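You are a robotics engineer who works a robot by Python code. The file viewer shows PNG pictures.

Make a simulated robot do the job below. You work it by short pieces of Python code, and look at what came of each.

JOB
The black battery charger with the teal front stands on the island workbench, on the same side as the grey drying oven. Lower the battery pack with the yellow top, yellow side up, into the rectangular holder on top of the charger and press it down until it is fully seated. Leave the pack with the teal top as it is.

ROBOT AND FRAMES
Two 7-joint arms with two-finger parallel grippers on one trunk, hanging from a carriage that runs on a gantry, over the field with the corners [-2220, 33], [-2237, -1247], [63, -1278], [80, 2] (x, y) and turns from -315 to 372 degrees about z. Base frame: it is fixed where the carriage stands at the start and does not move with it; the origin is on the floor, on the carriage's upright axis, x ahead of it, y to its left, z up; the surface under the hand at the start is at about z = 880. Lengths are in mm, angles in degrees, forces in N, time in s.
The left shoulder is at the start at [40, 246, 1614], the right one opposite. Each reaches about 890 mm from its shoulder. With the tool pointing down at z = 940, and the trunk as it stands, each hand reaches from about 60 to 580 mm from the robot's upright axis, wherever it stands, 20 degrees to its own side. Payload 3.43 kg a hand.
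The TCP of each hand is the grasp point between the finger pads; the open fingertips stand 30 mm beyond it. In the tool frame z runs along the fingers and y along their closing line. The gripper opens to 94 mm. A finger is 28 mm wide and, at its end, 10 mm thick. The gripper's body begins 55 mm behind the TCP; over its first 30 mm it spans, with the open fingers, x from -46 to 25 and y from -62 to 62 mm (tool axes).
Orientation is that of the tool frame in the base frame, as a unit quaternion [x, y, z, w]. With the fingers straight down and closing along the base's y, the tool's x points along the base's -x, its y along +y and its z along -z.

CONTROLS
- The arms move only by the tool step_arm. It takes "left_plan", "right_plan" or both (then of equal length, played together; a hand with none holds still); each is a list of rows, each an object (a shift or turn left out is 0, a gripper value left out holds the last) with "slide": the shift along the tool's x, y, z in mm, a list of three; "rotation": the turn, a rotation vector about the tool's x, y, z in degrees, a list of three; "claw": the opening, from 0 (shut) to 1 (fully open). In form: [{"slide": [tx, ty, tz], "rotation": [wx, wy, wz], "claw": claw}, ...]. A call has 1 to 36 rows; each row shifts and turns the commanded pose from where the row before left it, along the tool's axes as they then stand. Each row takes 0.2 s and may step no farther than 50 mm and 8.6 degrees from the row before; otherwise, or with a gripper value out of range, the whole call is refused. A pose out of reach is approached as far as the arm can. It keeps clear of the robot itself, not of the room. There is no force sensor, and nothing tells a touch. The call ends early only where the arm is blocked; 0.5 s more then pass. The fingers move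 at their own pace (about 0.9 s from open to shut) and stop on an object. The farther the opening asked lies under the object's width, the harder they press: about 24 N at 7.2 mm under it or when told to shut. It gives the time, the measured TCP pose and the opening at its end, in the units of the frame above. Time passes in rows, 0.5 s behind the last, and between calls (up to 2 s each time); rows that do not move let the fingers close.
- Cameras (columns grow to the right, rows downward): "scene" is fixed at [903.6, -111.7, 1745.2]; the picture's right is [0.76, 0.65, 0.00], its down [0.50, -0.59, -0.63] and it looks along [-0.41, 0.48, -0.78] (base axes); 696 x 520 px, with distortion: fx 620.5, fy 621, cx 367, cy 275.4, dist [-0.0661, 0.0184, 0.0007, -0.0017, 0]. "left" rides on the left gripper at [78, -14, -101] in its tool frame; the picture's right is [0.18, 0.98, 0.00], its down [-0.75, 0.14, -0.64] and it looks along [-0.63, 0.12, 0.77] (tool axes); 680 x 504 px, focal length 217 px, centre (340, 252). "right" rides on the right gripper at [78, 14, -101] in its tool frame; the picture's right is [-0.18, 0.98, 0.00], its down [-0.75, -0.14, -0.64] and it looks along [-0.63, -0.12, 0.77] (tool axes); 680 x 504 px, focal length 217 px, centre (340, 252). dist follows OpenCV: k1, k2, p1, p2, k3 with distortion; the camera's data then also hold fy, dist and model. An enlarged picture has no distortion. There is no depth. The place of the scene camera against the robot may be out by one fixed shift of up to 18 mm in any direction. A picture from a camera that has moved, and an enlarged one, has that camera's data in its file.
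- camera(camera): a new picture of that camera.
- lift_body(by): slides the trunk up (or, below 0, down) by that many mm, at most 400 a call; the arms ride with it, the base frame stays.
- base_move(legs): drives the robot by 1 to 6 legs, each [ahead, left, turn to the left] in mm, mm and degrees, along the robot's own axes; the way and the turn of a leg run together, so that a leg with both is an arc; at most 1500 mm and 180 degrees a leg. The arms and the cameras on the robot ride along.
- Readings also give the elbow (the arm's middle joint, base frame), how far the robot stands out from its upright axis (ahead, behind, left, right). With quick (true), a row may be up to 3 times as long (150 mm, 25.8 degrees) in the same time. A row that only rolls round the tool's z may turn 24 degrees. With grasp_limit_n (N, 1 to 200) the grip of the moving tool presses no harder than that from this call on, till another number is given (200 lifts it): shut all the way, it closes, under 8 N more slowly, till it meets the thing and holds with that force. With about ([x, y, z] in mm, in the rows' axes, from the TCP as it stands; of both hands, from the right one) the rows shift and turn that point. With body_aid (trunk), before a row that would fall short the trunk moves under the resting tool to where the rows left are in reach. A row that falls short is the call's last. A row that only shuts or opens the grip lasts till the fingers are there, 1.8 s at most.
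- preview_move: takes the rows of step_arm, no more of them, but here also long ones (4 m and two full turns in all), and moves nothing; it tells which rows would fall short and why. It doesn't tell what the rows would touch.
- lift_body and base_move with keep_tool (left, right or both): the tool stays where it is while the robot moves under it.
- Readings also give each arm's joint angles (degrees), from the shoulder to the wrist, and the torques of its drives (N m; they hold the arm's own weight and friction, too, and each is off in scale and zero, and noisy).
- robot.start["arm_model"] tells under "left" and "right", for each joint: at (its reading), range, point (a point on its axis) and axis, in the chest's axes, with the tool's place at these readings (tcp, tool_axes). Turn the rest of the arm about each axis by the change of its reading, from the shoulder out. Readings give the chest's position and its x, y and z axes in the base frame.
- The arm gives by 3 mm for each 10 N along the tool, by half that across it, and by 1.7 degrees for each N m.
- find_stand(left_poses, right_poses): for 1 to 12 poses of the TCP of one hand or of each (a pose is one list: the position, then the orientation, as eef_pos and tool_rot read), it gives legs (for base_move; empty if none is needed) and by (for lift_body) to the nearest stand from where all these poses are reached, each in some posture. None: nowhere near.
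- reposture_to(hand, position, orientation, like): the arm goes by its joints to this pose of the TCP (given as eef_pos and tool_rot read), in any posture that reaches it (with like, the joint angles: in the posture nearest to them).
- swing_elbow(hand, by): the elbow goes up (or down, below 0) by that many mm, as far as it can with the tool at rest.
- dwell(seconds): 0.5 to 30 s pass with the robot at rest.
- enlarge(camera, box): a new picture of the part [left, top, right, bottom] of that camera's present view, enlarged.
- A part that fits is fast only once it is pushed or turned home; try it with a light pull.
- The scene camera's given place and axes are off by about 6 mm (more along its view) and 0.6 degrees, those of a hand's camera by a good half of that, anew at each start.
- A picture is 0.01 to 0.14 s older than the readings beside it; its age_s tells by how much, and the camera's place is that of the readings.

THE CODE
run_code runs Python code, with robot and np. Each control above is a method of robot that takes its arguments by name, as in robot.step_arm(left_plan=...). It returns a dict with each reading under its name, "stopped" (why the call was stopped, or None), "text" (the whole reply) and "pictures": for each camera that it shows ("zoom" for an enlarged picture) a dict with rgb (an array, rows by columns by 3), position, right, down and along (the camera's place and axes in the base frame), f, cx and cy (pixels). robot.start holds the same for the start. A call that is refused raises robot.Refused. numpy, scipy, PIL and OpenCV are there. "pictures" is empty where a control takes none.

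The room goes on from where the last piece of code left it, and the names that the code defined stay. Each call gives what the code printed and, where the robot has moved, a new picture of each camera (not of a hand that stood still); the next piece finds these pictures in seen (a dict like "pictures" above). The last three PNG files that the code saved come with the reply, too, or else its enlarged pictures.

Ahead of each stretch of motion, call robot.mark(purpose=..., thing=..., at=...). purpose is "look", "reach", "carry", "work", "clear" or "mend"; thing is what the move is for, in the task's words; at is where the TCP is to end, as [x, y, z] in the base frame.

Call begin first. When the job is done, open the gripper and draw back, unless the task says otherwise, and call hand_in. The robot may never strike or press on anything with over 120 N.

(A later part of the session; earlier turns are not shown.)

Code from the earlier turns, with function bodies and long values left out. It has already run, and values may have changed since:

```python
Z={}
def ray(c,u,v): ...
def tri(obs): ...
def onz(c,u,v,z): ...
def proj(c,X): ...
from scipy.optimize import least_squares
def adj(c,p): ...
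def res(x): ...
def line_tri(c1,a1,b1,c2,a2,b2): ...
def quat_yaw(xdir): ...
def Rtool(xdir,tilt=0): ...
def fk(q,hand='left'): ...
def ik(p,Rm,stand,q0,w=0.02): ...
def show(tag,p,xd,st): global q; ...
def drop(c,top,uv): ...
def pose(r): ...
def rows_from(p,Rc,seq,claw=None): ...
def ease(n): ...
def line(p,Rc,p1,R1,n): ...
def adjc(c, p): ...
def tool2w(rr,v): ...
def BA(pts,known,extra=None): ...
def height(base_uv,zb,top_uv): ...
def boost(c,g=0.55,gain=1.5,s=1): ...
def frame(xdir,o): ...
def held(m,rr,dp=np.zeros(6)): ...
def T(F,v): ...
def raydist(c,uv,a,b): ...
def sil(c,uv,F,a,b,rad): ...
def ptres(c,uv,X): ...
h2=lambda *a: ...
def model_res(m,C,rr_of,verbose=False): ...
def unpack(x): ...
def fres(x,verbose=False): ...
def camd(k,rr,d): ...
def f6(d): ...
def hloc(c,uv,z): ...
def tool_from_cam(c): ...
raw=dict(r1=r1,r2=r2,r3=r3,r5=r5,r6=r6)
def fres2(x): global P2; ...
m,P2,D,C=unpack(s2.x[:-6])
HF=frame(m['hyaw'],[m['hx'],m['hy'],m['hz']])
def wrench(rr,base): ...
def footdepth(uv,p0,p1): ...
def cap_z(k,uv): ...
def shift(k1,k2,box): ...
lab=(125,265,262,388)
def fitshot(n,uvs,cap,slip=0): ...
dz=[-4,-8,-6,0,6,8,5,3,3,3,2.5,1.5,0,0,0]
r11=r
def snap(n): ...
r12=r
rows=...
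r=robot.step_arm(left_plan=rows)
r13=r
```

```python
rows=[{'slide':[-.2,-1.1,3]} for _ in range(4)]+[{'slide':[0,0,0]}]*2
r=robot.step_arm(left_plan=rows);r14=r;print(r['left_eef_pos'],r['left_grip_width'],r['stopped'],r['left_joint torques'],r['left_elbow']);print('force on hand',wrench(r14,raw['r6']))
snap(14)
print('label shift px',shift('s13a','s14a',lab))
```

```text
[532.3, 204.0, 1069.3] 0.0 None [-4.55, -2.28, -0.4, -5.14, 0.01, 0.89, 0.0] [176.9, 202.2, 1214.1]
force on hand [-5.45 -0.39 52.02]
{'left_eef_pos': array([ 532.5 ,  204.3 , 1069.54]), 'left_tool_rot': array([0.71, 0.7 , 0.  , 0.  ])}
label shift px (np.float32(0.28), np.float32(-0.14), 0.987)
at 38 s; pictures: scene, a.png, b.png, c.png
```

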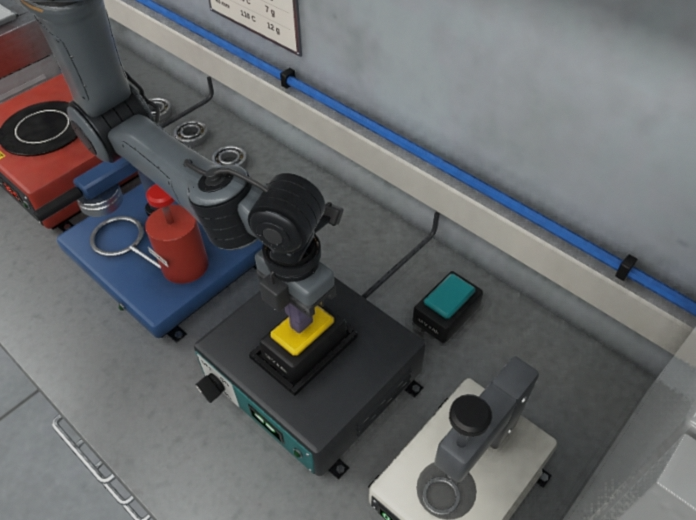

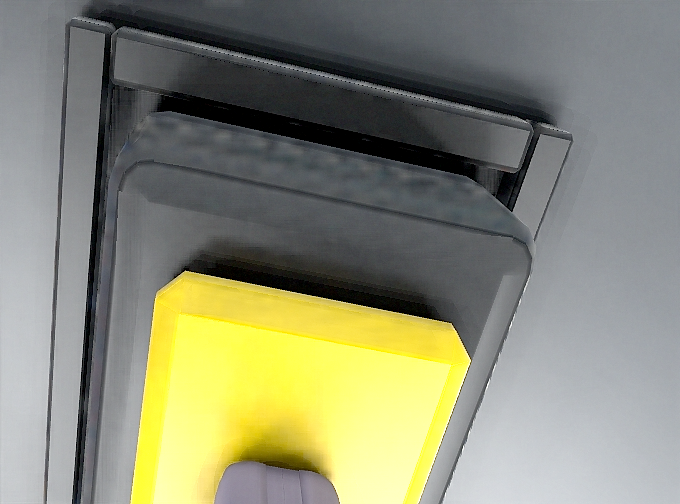

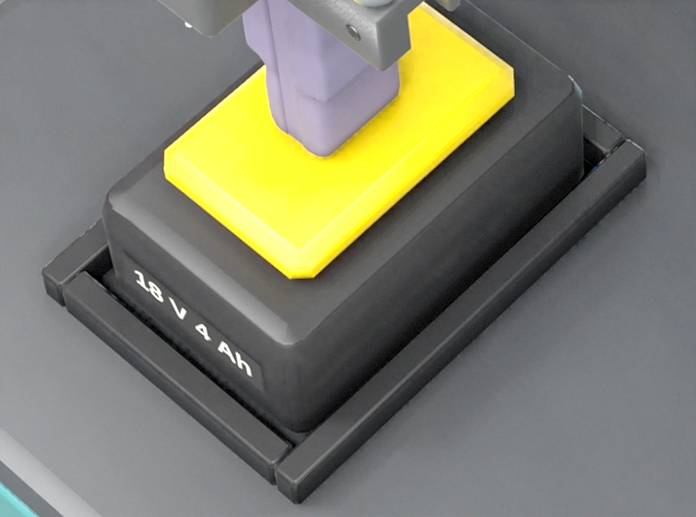

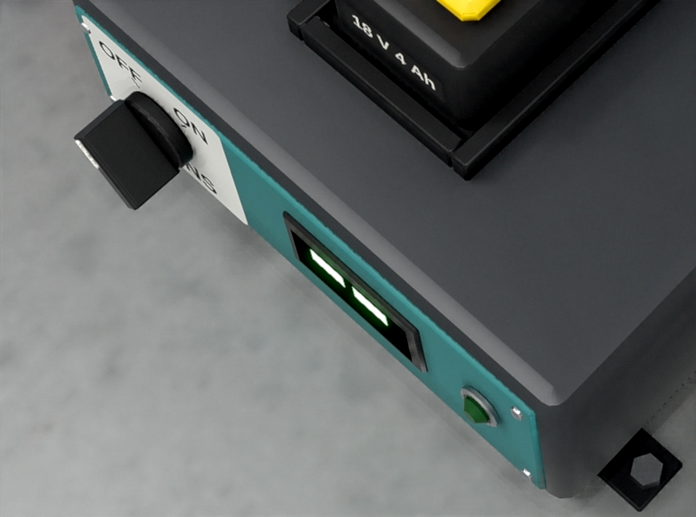

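```python
rows=[{'slide':[-.25,-1.3,3.5]} for _ in range(2)]+[{'slide':[0,0,0]}]
r=robot.step_arm(left_plan=rows);r15=r;print(r['left_eef_pos'],r['stopped'],r['left_joint torques']);print('force on hand',wrench(r15,raw['r6']))
Z['s15a']=robot.enlarge(camera='scene',box=[242,305,366,398])['pictures']['zoom']
print('label shift px',shift('s14a','s15a',lab))
robot.mark(purpose='work',thing='battery pack with the yellow top, grip for the light pull',at=[533,204.5,1029])
rows=[{'slide':[.35,2.2,-6]} for _ in range(4)]+[{'slide':[0,0.2,-5]},{'claw':0.97},{'slide':[0,0,12]},{'slide':[0,0,22]},{'slide':[0,0,13.5]},{'claw':0}]
r=robot.step_arm(left_plan=rows);r16=r;print(r['left_eef_pos'],r['left_grip_width'],r['stopped'],r['left_joint torques']);print('force on hand',wrench(r16,raw['r6']))
snap(16)
print('label shift px',shift('s15a','s16a',lab))
```

```text
[530.8, 202.4, 1070.3] stopped in row 3 (left hand): the arm was blocked; the commanded pose is now the measured one [-0.29, 2.71, 1.43, 7.74, 0.14, -0.79, -0.09]
force on hand [ 3.02 -0.26 11.7 ]
label shift px (np.float32(-13.54), np.float32(-9.37), 0.959)
[534.5, 203.9, 1049.8] 71.9 None [4.06, 5.45, 1.05, 11.09, 0.0, 1.27, -0.03]
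force on hand [-5.45  1.44  6.79]
{'left_eef_pos': array([ 535.69,  203.84, 1049.88]), 'left_tool_rot': array([ 0.71,  0.7 , -0.  , -0.  ])}
label shift px (np.float32(16.95), np.float32(13.13), 0.989)
at 44 s; pictures: scene, left, a.png, b.png, c.png
```

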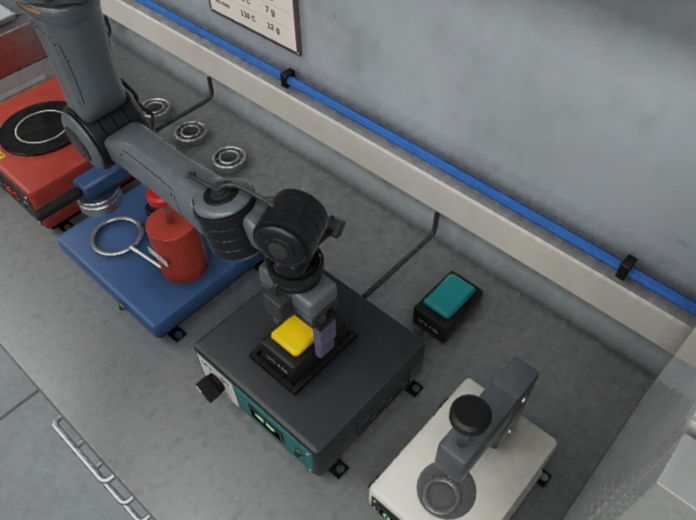

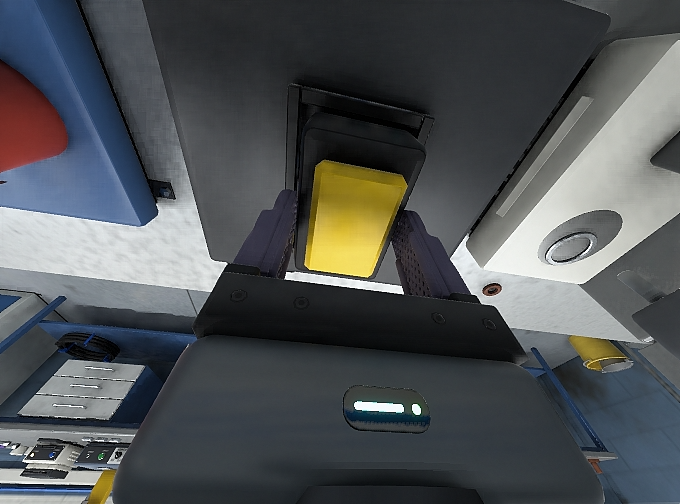

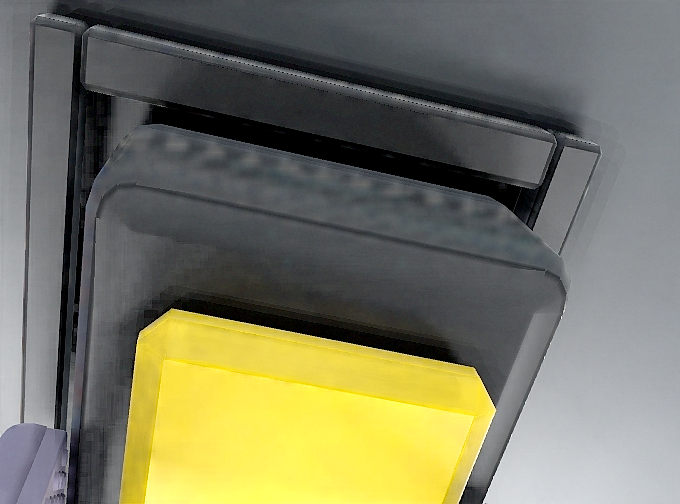

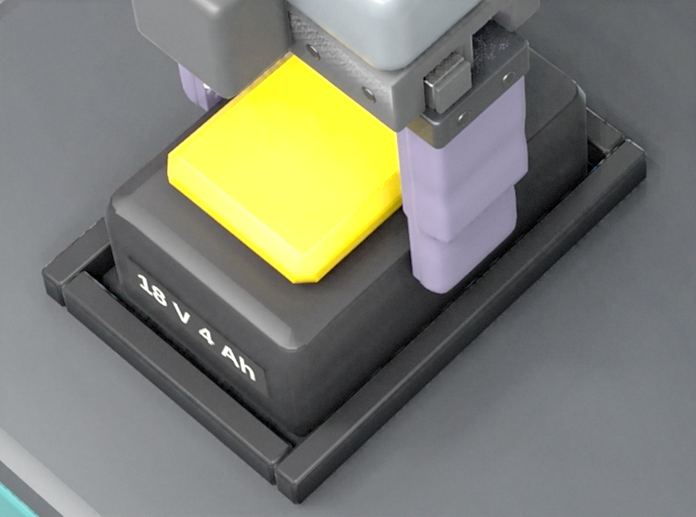

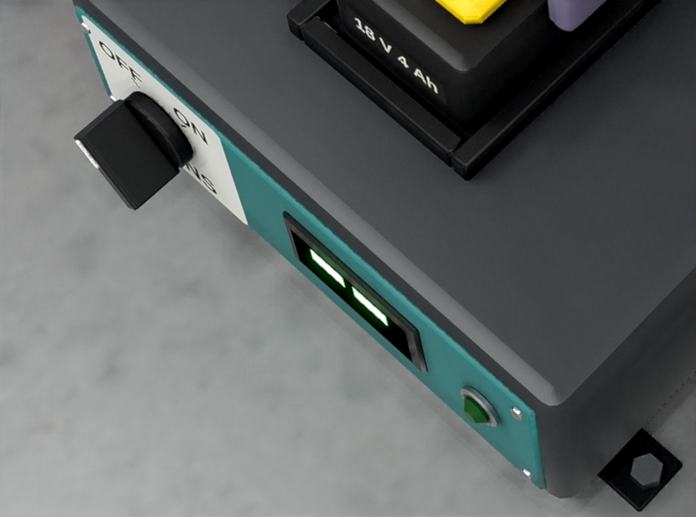

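```python
robot.mark(purpose='mend',thing='battery pack with the yellow top, grip lower and centred',at=[532,204,1029])
rows=[{'slide':[0,-3.5,0]},{'claw':0.95},{'slide':[0,-2,11]},{'slide':[0,-1.2,10]},{'claw':0}]
r=robot.step_arm(left_plan=rows);r17=r;print(r['left_eef_pos'],r['left_grip_width'],r['stopped'],r['left_joint torques']);print('force on hand',wrench(r17,raw['r6']))
snap(17);print('label vs 7',shift('s7a','s17a',lab))
if r['stopped'] is None:
    robot.mark(purpose='work',thing='battery pack with the yellow top, light pull to check the seat',at=[532,204,1031])
    r=robot.step_arm(left_plan=[{'slide':[0,0,-2]},{'slide':[0,0,-1.7]},{'slide':[0,0,0]}]);r18=r;print(r['left_eef_pos'],r['left_grip_width'],r['stopped'],r['left_joint torques']);print('force on hand',wrench(r18,raw['r6']))
    snap(18);print('label vs 17',shift('s17a','s18a',lab))
```

```text
[531.6, 202.8, 1028.0] 76.6 None [1.92, 4.68, 0.71, 9.76, 0.0, -0.07, -0.09]
force on hand [-1.03  1.04  7.81]
{'left_eef_pos': array([ 530.23,  203.92, 1028.32]), 'left_tool_rot': array([0.71, 0.7 , 0.  , 0.  ])}
label vs 7 (np.float32(-4.17), np.float32(-4.87), 0.989)
[531.4, 204.4, 1030.9] 76.6 None [2.57, 5.28, 1.19, 12.2, 0.03, 0.1, -0.04]
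force on hand [0.5  0.86 0.61]
{'left_eef_pos': array([ 530.91,  203.68, 1029.74]), 'left_tool_rot': array([0.71, 0.7 , 0.  , 0.  ])}
label vs 17 (np.float32(-0.38), np.float32(-0.68), 0.98)
at 48 s; pictures: scene, left, a.png, b.png, c.png
```

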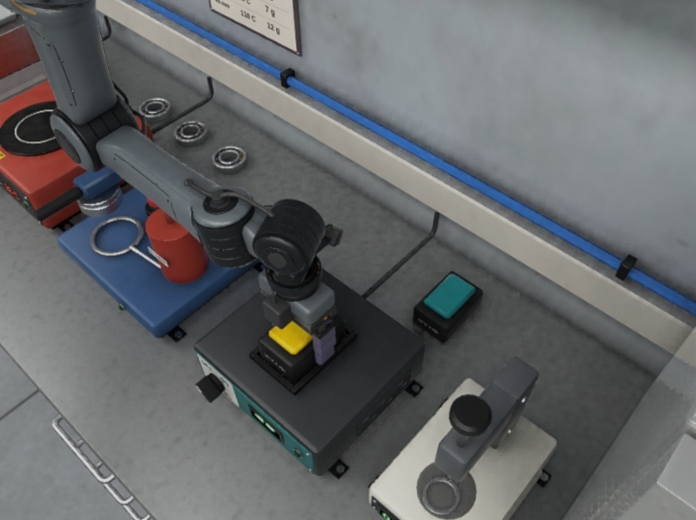

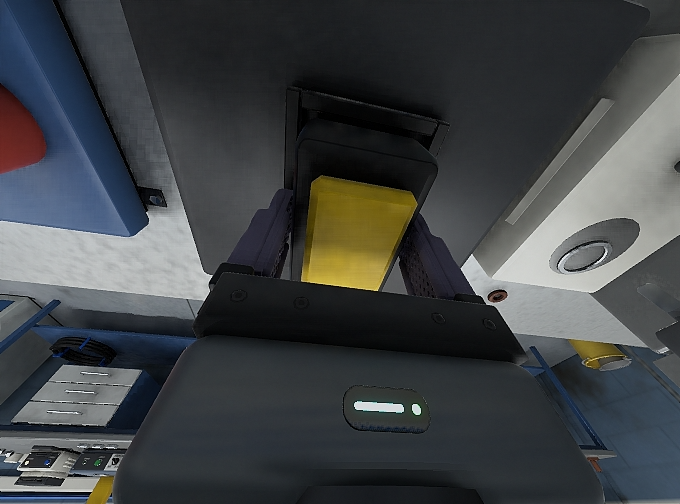

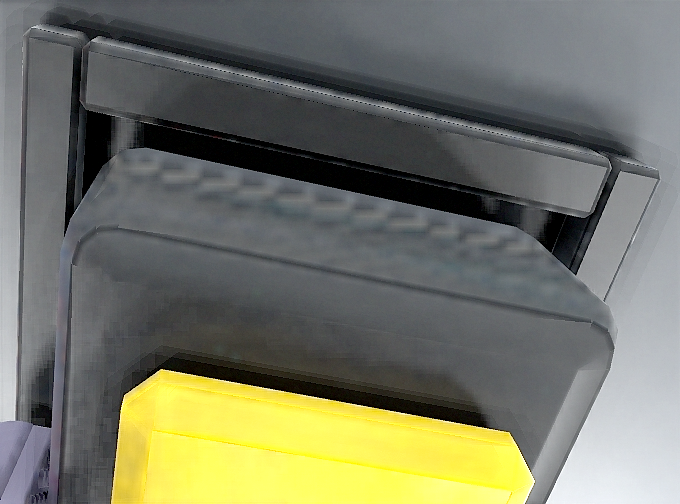

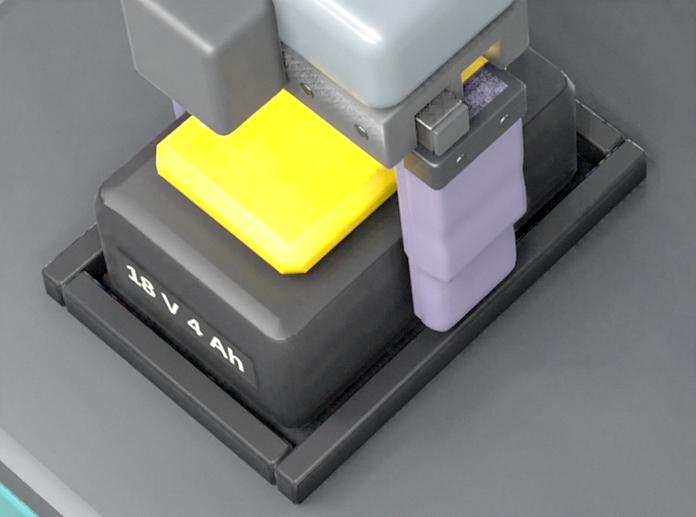

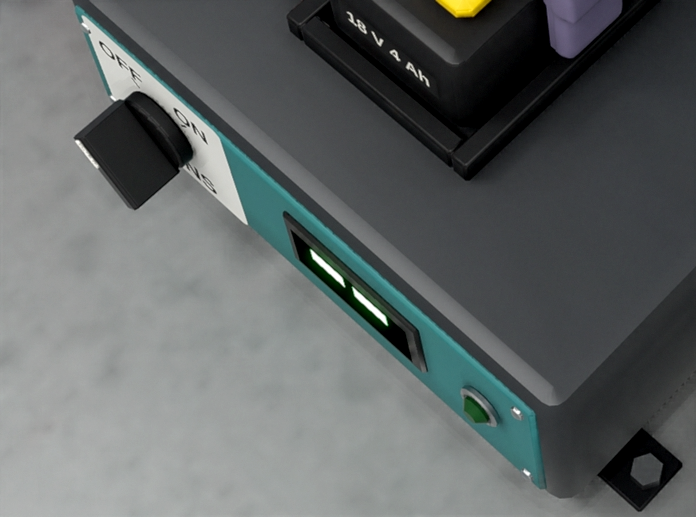

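```python
def motion(n1,n2):
    sL=shift('l%da'%n1,'l%da'%n2,(30,30,120,125));sR=shift('l%da'%n1,'l%da'%n2,(560,145,655,225));sP=shift('l%da'%n1,'l%da'%n2,(110,360,220,450));sS=shift('s%da'%n1,'s%da'%n2,lab)
    c=adjc(Z['l%da'%n1],P2['l']);cs=adjc(Z['s%da'%n1],P2['s'])
    XL=onz(c,75,77,HF[0][2]);XR=onz(c,607,185,HF[0][2]);XS=T(HF,(-55,0,12))
    def f(d): return np.r_[proj(c,XL-d)-proj(c,XL)-sL[:2],proj(c,XR-d)-proj(c,XR)-sR[:2],2*(proj(cs,XS+d)-proj(cs,XS)-sS[:2])]
    s=least_squares(f,np.zeros(3));print(n1,n2,'pack moved',s.x,'res',s.fun.round(1),'in hand',sP)
motion(17,18);motion(11,12);motion(7,8);motion(8,18);motion(11,17)
```

```text
17 18 pack moved [ 0.57 -0.36  1.57] res [-0.6 -0.5  0.8  0.   0.5 -0.6] in hand (np.float32(-0.0), np.float32(-0.01), 0.999)
11 12 pack moved [-2.84 -0.44  1.36] res [-0.6  0.5 -0.5  0.4 -1.4  0.2] in hand (np.float32(0.04), np.float32(-0.02), 0.997)
7 8 pack moved [ 0.83  0.37 -0.15] res [ 0.5 -0.9  0.6  0.1  1.4 -0.3] in hand (np.float32(0.05), np.float32(0.24), 0.991)
8 18 pack moved [-2.09 -0.16  1.08] res [ 2.1  0.2 -0.8 -0.7  1.1  0.9] in hand (np.float32(-1.4), np.float32(5.62), 0.982)
11 17 pack moved [-1.44 -0.74  1.01] res [ 0.  -0.2 -0.1  0.3 -0.1  0. ] in hand (np.float32(1.73), np.float32(-4.63), 0.985)
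at 48 s; pictures: none, as the robot has not moved
```

```python
robot.mark(purpose='work',thing='battery pack with the yellow top, lift clear and lower into the holder',at=[531.5,204.5,1028])
rows=[{'slide':[0,0,-10]},{'slide':[.2,-.2,-20]},{'slide':[.2,-.2,-10]},{'slide':[0,0,10]},{'slide':[0,0,16]},{'slide':[0,0,9]},{'slide':[0,0,5.5]},{'slide':[0,-.3,3.2]}]
r=robot.step_arm(left_plan=rows);r19=r;print(r['left_eef_pos'],r['left_grip_width'],r['stopped'],r['left_joint torques']);print('force on hand',wrench(r19,raw['r6']))
snap(19);print('label vs 7',shift('s7a','s19a',lab));motion(17,19)
```

```text
[531.0, 204.6, 1028.3] 76.6 None [2.35, 5.64, 1.09, 12.27, 0.09, 0.08, 0.05]
force on hand [0.5  0.51 0.34]
{'left_eef_pos': array([ 529.86,  203.17, 1030.02]), 'left_tool_rot': array([0.71, 0.7 , 0.  , 0.  ])}
label vs 7 (np.float32(-7.07), np.float32(-9.22), 0.969)
17 19 pack moved [-1.11  0.13  0.69] res [ 0.1  0.1 -0.2  0.  -0.2  0.1] in hand (np.float32(-0.0), np.float32(-0.03), 0.998)
at 50 s; pictures: scene, a.png, b.png, c.png
```

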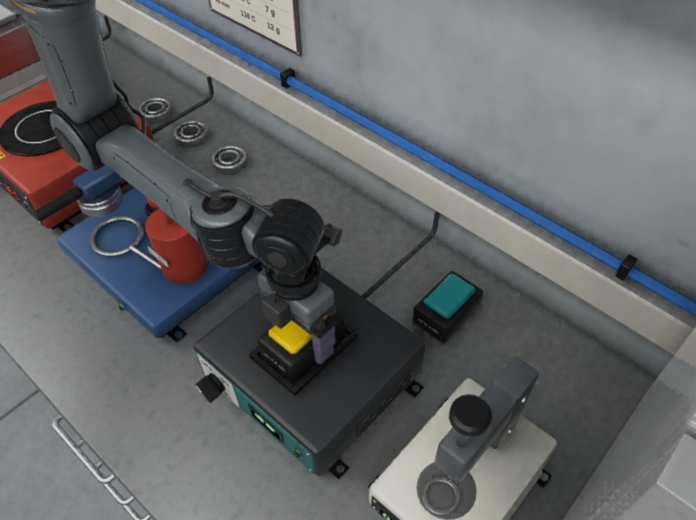

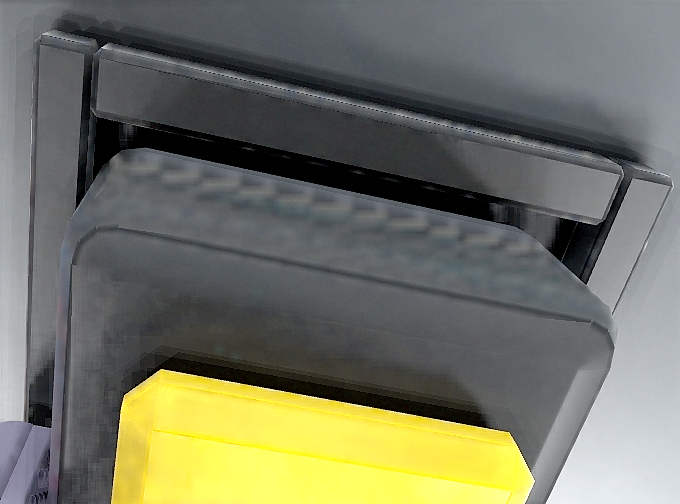

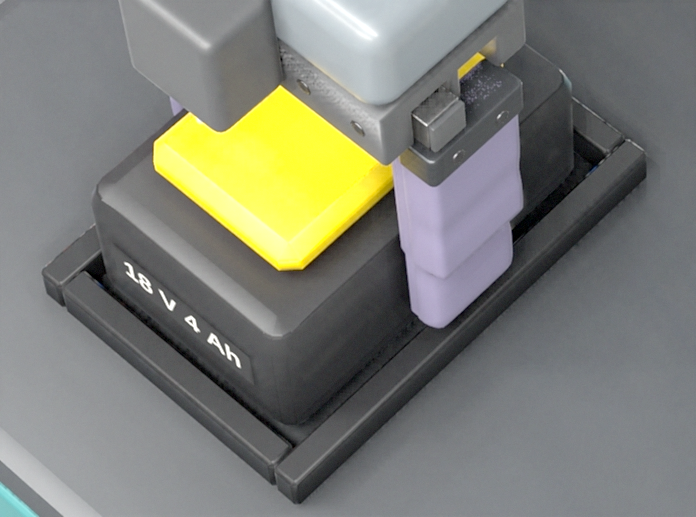

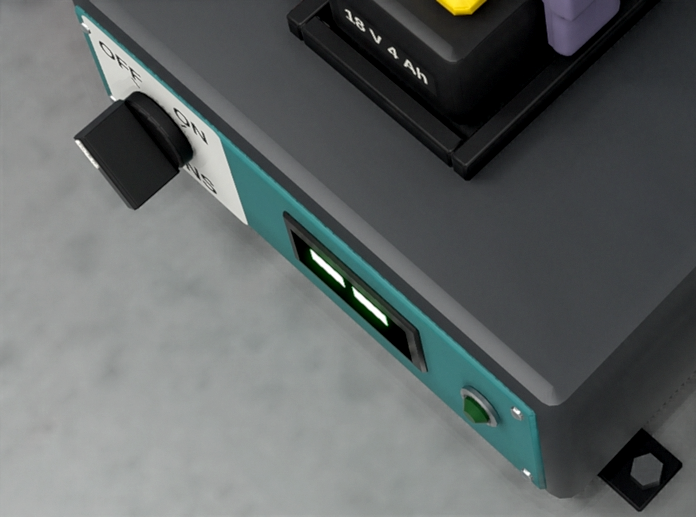

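```python
robot.mark(purpose='work',thing='battery pack with the yellow top, press it home from above',at=[531.5,204.5,1069.5])
rows=[{'slide':[0,.9,1]},{'slide':[0,0,1.7]},{'claw':0.97},{'slide':[0,.4,-12]},{'slide':[0,.3,-23]},{'slide':[0,0,-15]},{'claw':0},{'slide':[0,0,4]},{'slide':[0,0,2.5]}]+[{'slide':[-.25,-1.45,4]} for _ in range(4)]+[{'slide':[0,0,0]}]
r=robot.step_arm(left_plan=rows);r20=r;print(r['left_eef_pos'],r['left_grip_width'],r['stopped'],r['left_joint torques']);print('force on hand',wrench(r20,raw['r6']))
snap(20);print('label vs 7',shift('s7a','s20a',lab))
```

```text
[532.0, 204.6, 1070.0] 0.4 None [-5.28, -3.1, -0.16, -4.63, -0.02, 0.44, -0.03]
force on hand [-1.76 -0.18 49.03]
{'left_eef_pos': array([ 531.79,  203.17, 1070.16]), 'left_tool_rot': array([0.71, 0.7 , 0.01, 0.  ])}
label vs 7 (np.float32(-1.08), np.float32(-4.2), 0.971)
at 55 s; pictures: scene, left, a.png, b.png, c.png
```

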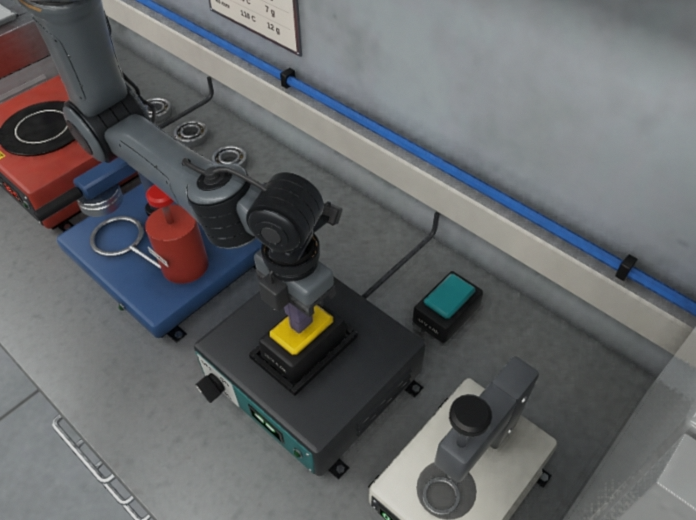

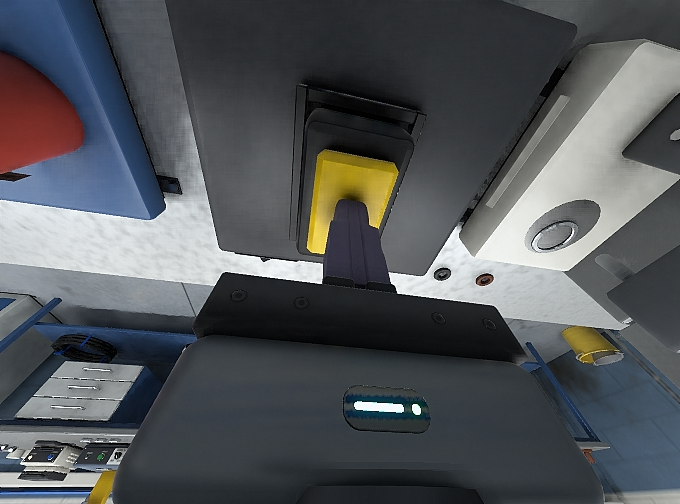

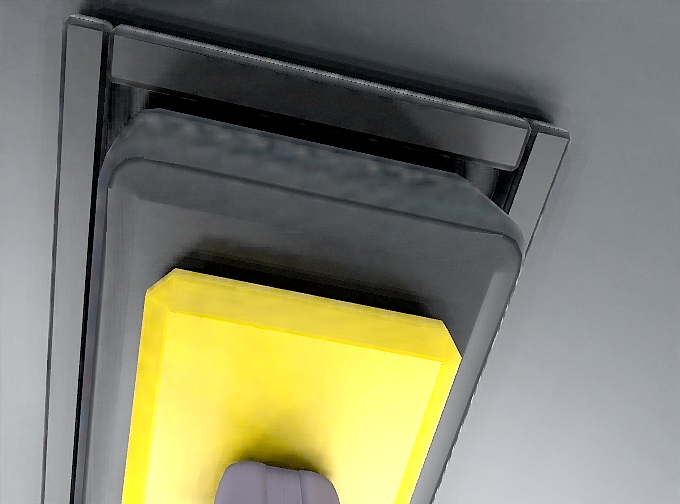

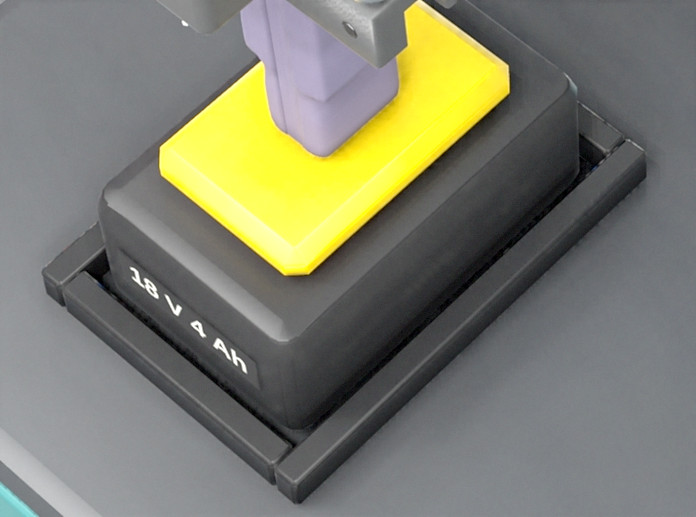

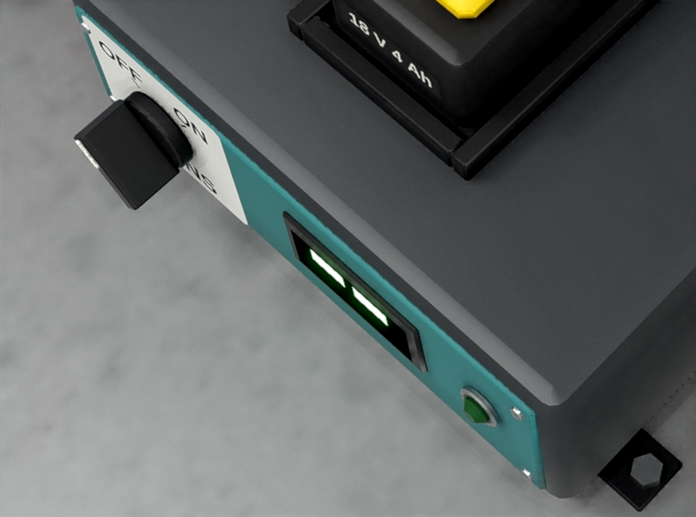

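```python
robot.mark(purpose='clear',thing='battery pack with the yellow top',at=[532,204.5,1135])
rows=[{'slide':[.25,1.35,-4]} for _ in range(4)]+[{'slide':[0,0,-8]},{'slide':[0,0,-18],'claw':.3},{'slide':[0,0,-22],'claw':.7},{'slide':[0,0,-12],'claw':1},{'slide':[0,0,-5],'claw':1}]
pv=robot.preview_move(left_plan=rows);print(pv['text'])
if 'every row' in pv['text']:
    r=robot.step_arm(left_plan=rows);r21=r;print(r['text'])
    snap(21);print('label vs 20',shift('s20a','s21a',lab))
    Z['st2']=robot.enlarge(camera='scene',box=[390,250,510,360])['pictures']['zoom']
    print('teal shift',shift('st','st2',(170,100,500,430)))
```

```text
every row is in reach
t: 57.2
left_eef_pos: [532.9, 204.1, 1135.1]
left_tool_rot: [0.711, 0.703, 0.004, 0.003]
left_grip_width: 94.1
left_joint angles: [-20.9, -3.0, 35.2, 131.5, 23.8, -114.0, -106.8]
left_joint torques: [0.81, 4.87, 2.18, 9.63, 0.13, 0.1, -0.1]
left_elbow: [191.0, 223.0, 1216.1]
right_eef_pos: [521.4, -361.8, 1147.1]
right_tool_rot: [0.34, 0.94, 0.001, 0.0]
right_grip_width: 94.0
right_joint angles: [34.6, -15.2, -21.0, 65.1, 0.7, -102.5, 25.0]
right_joint torques: [15.22, -10.49, 0.3, 7.14, 0.1, 0.01, 0.04]
right_elbow: [176.1, -272.4, 1289.0]
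left joints allow a turn about the tool's z of: [70.0, -60.0]
trunk travel left (down, up): [-693.0, 88.0]
robot x, y, heading: [78.3, -2.2, -39.9]
stands out: [624.0, 135.0, 523.0, 317.0]
chest position: [77.8, -1.2, 1539.7]
chest axes: [[0.7677, -0.6408, 0.0], [0.6408, 0.7677, 0.0], [0.0, 0.0, 1.0]]
{'left_eef_pos': array([ 532.61,  204.16, 1135.1 ]), 'left_tool_rot': array([0.71, 0.7 , 0.  , 0.  ])}
label vs 20 (np.float32(0.06), np.float32(-0.15), 0.996)
teal shift (np.float32(0.0), np.float32(-0.01), 0.992)
at 57 s; pictures: scene, left, a.png, b.png, c.png
```

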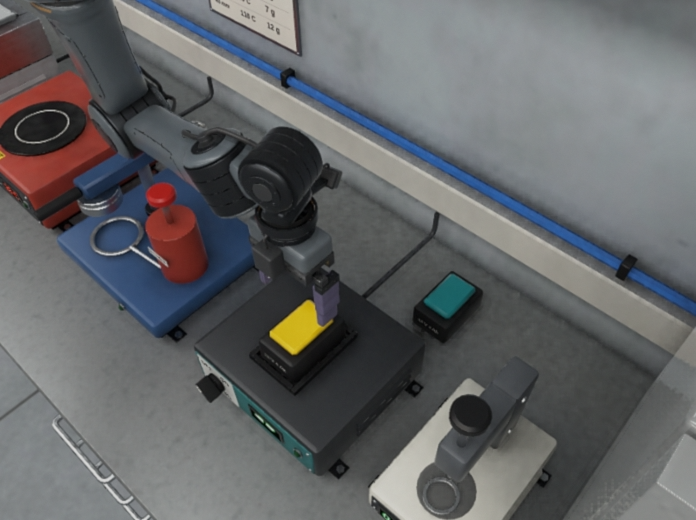

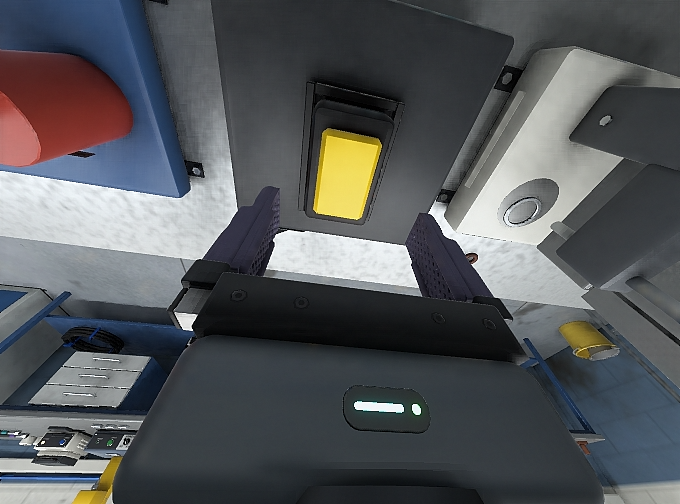

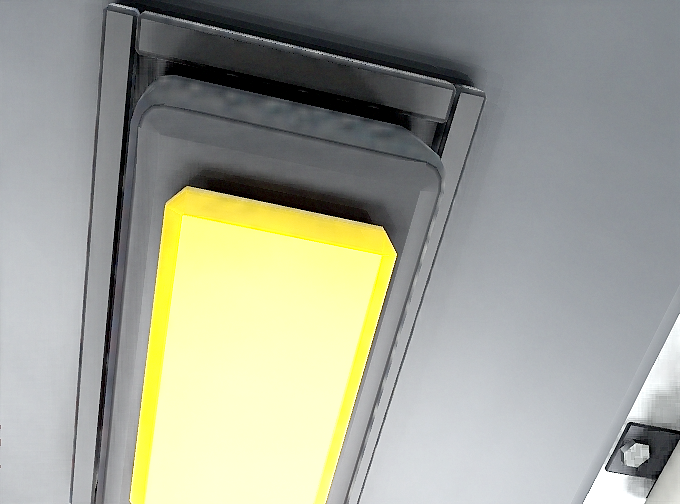

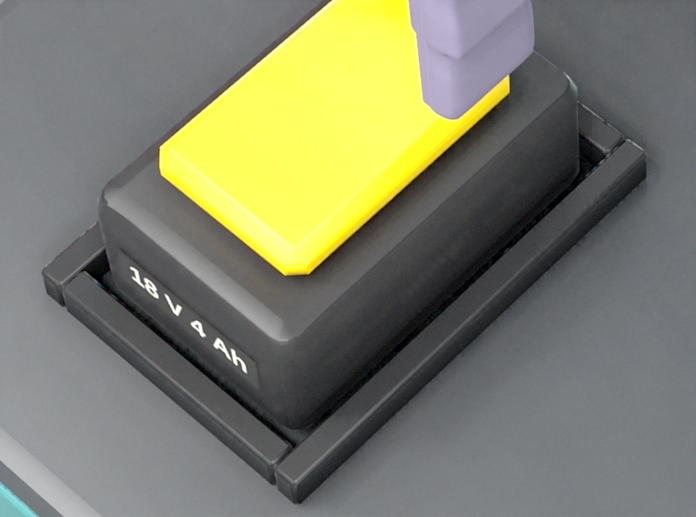

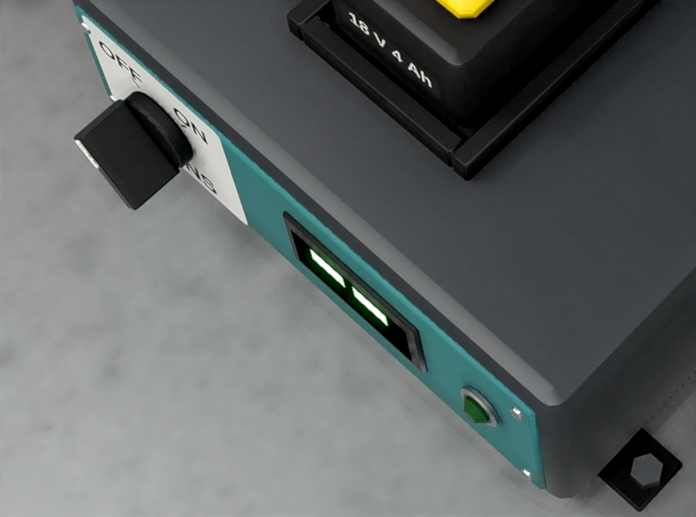

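Request:
hand_in()

```text
Handed in.
```

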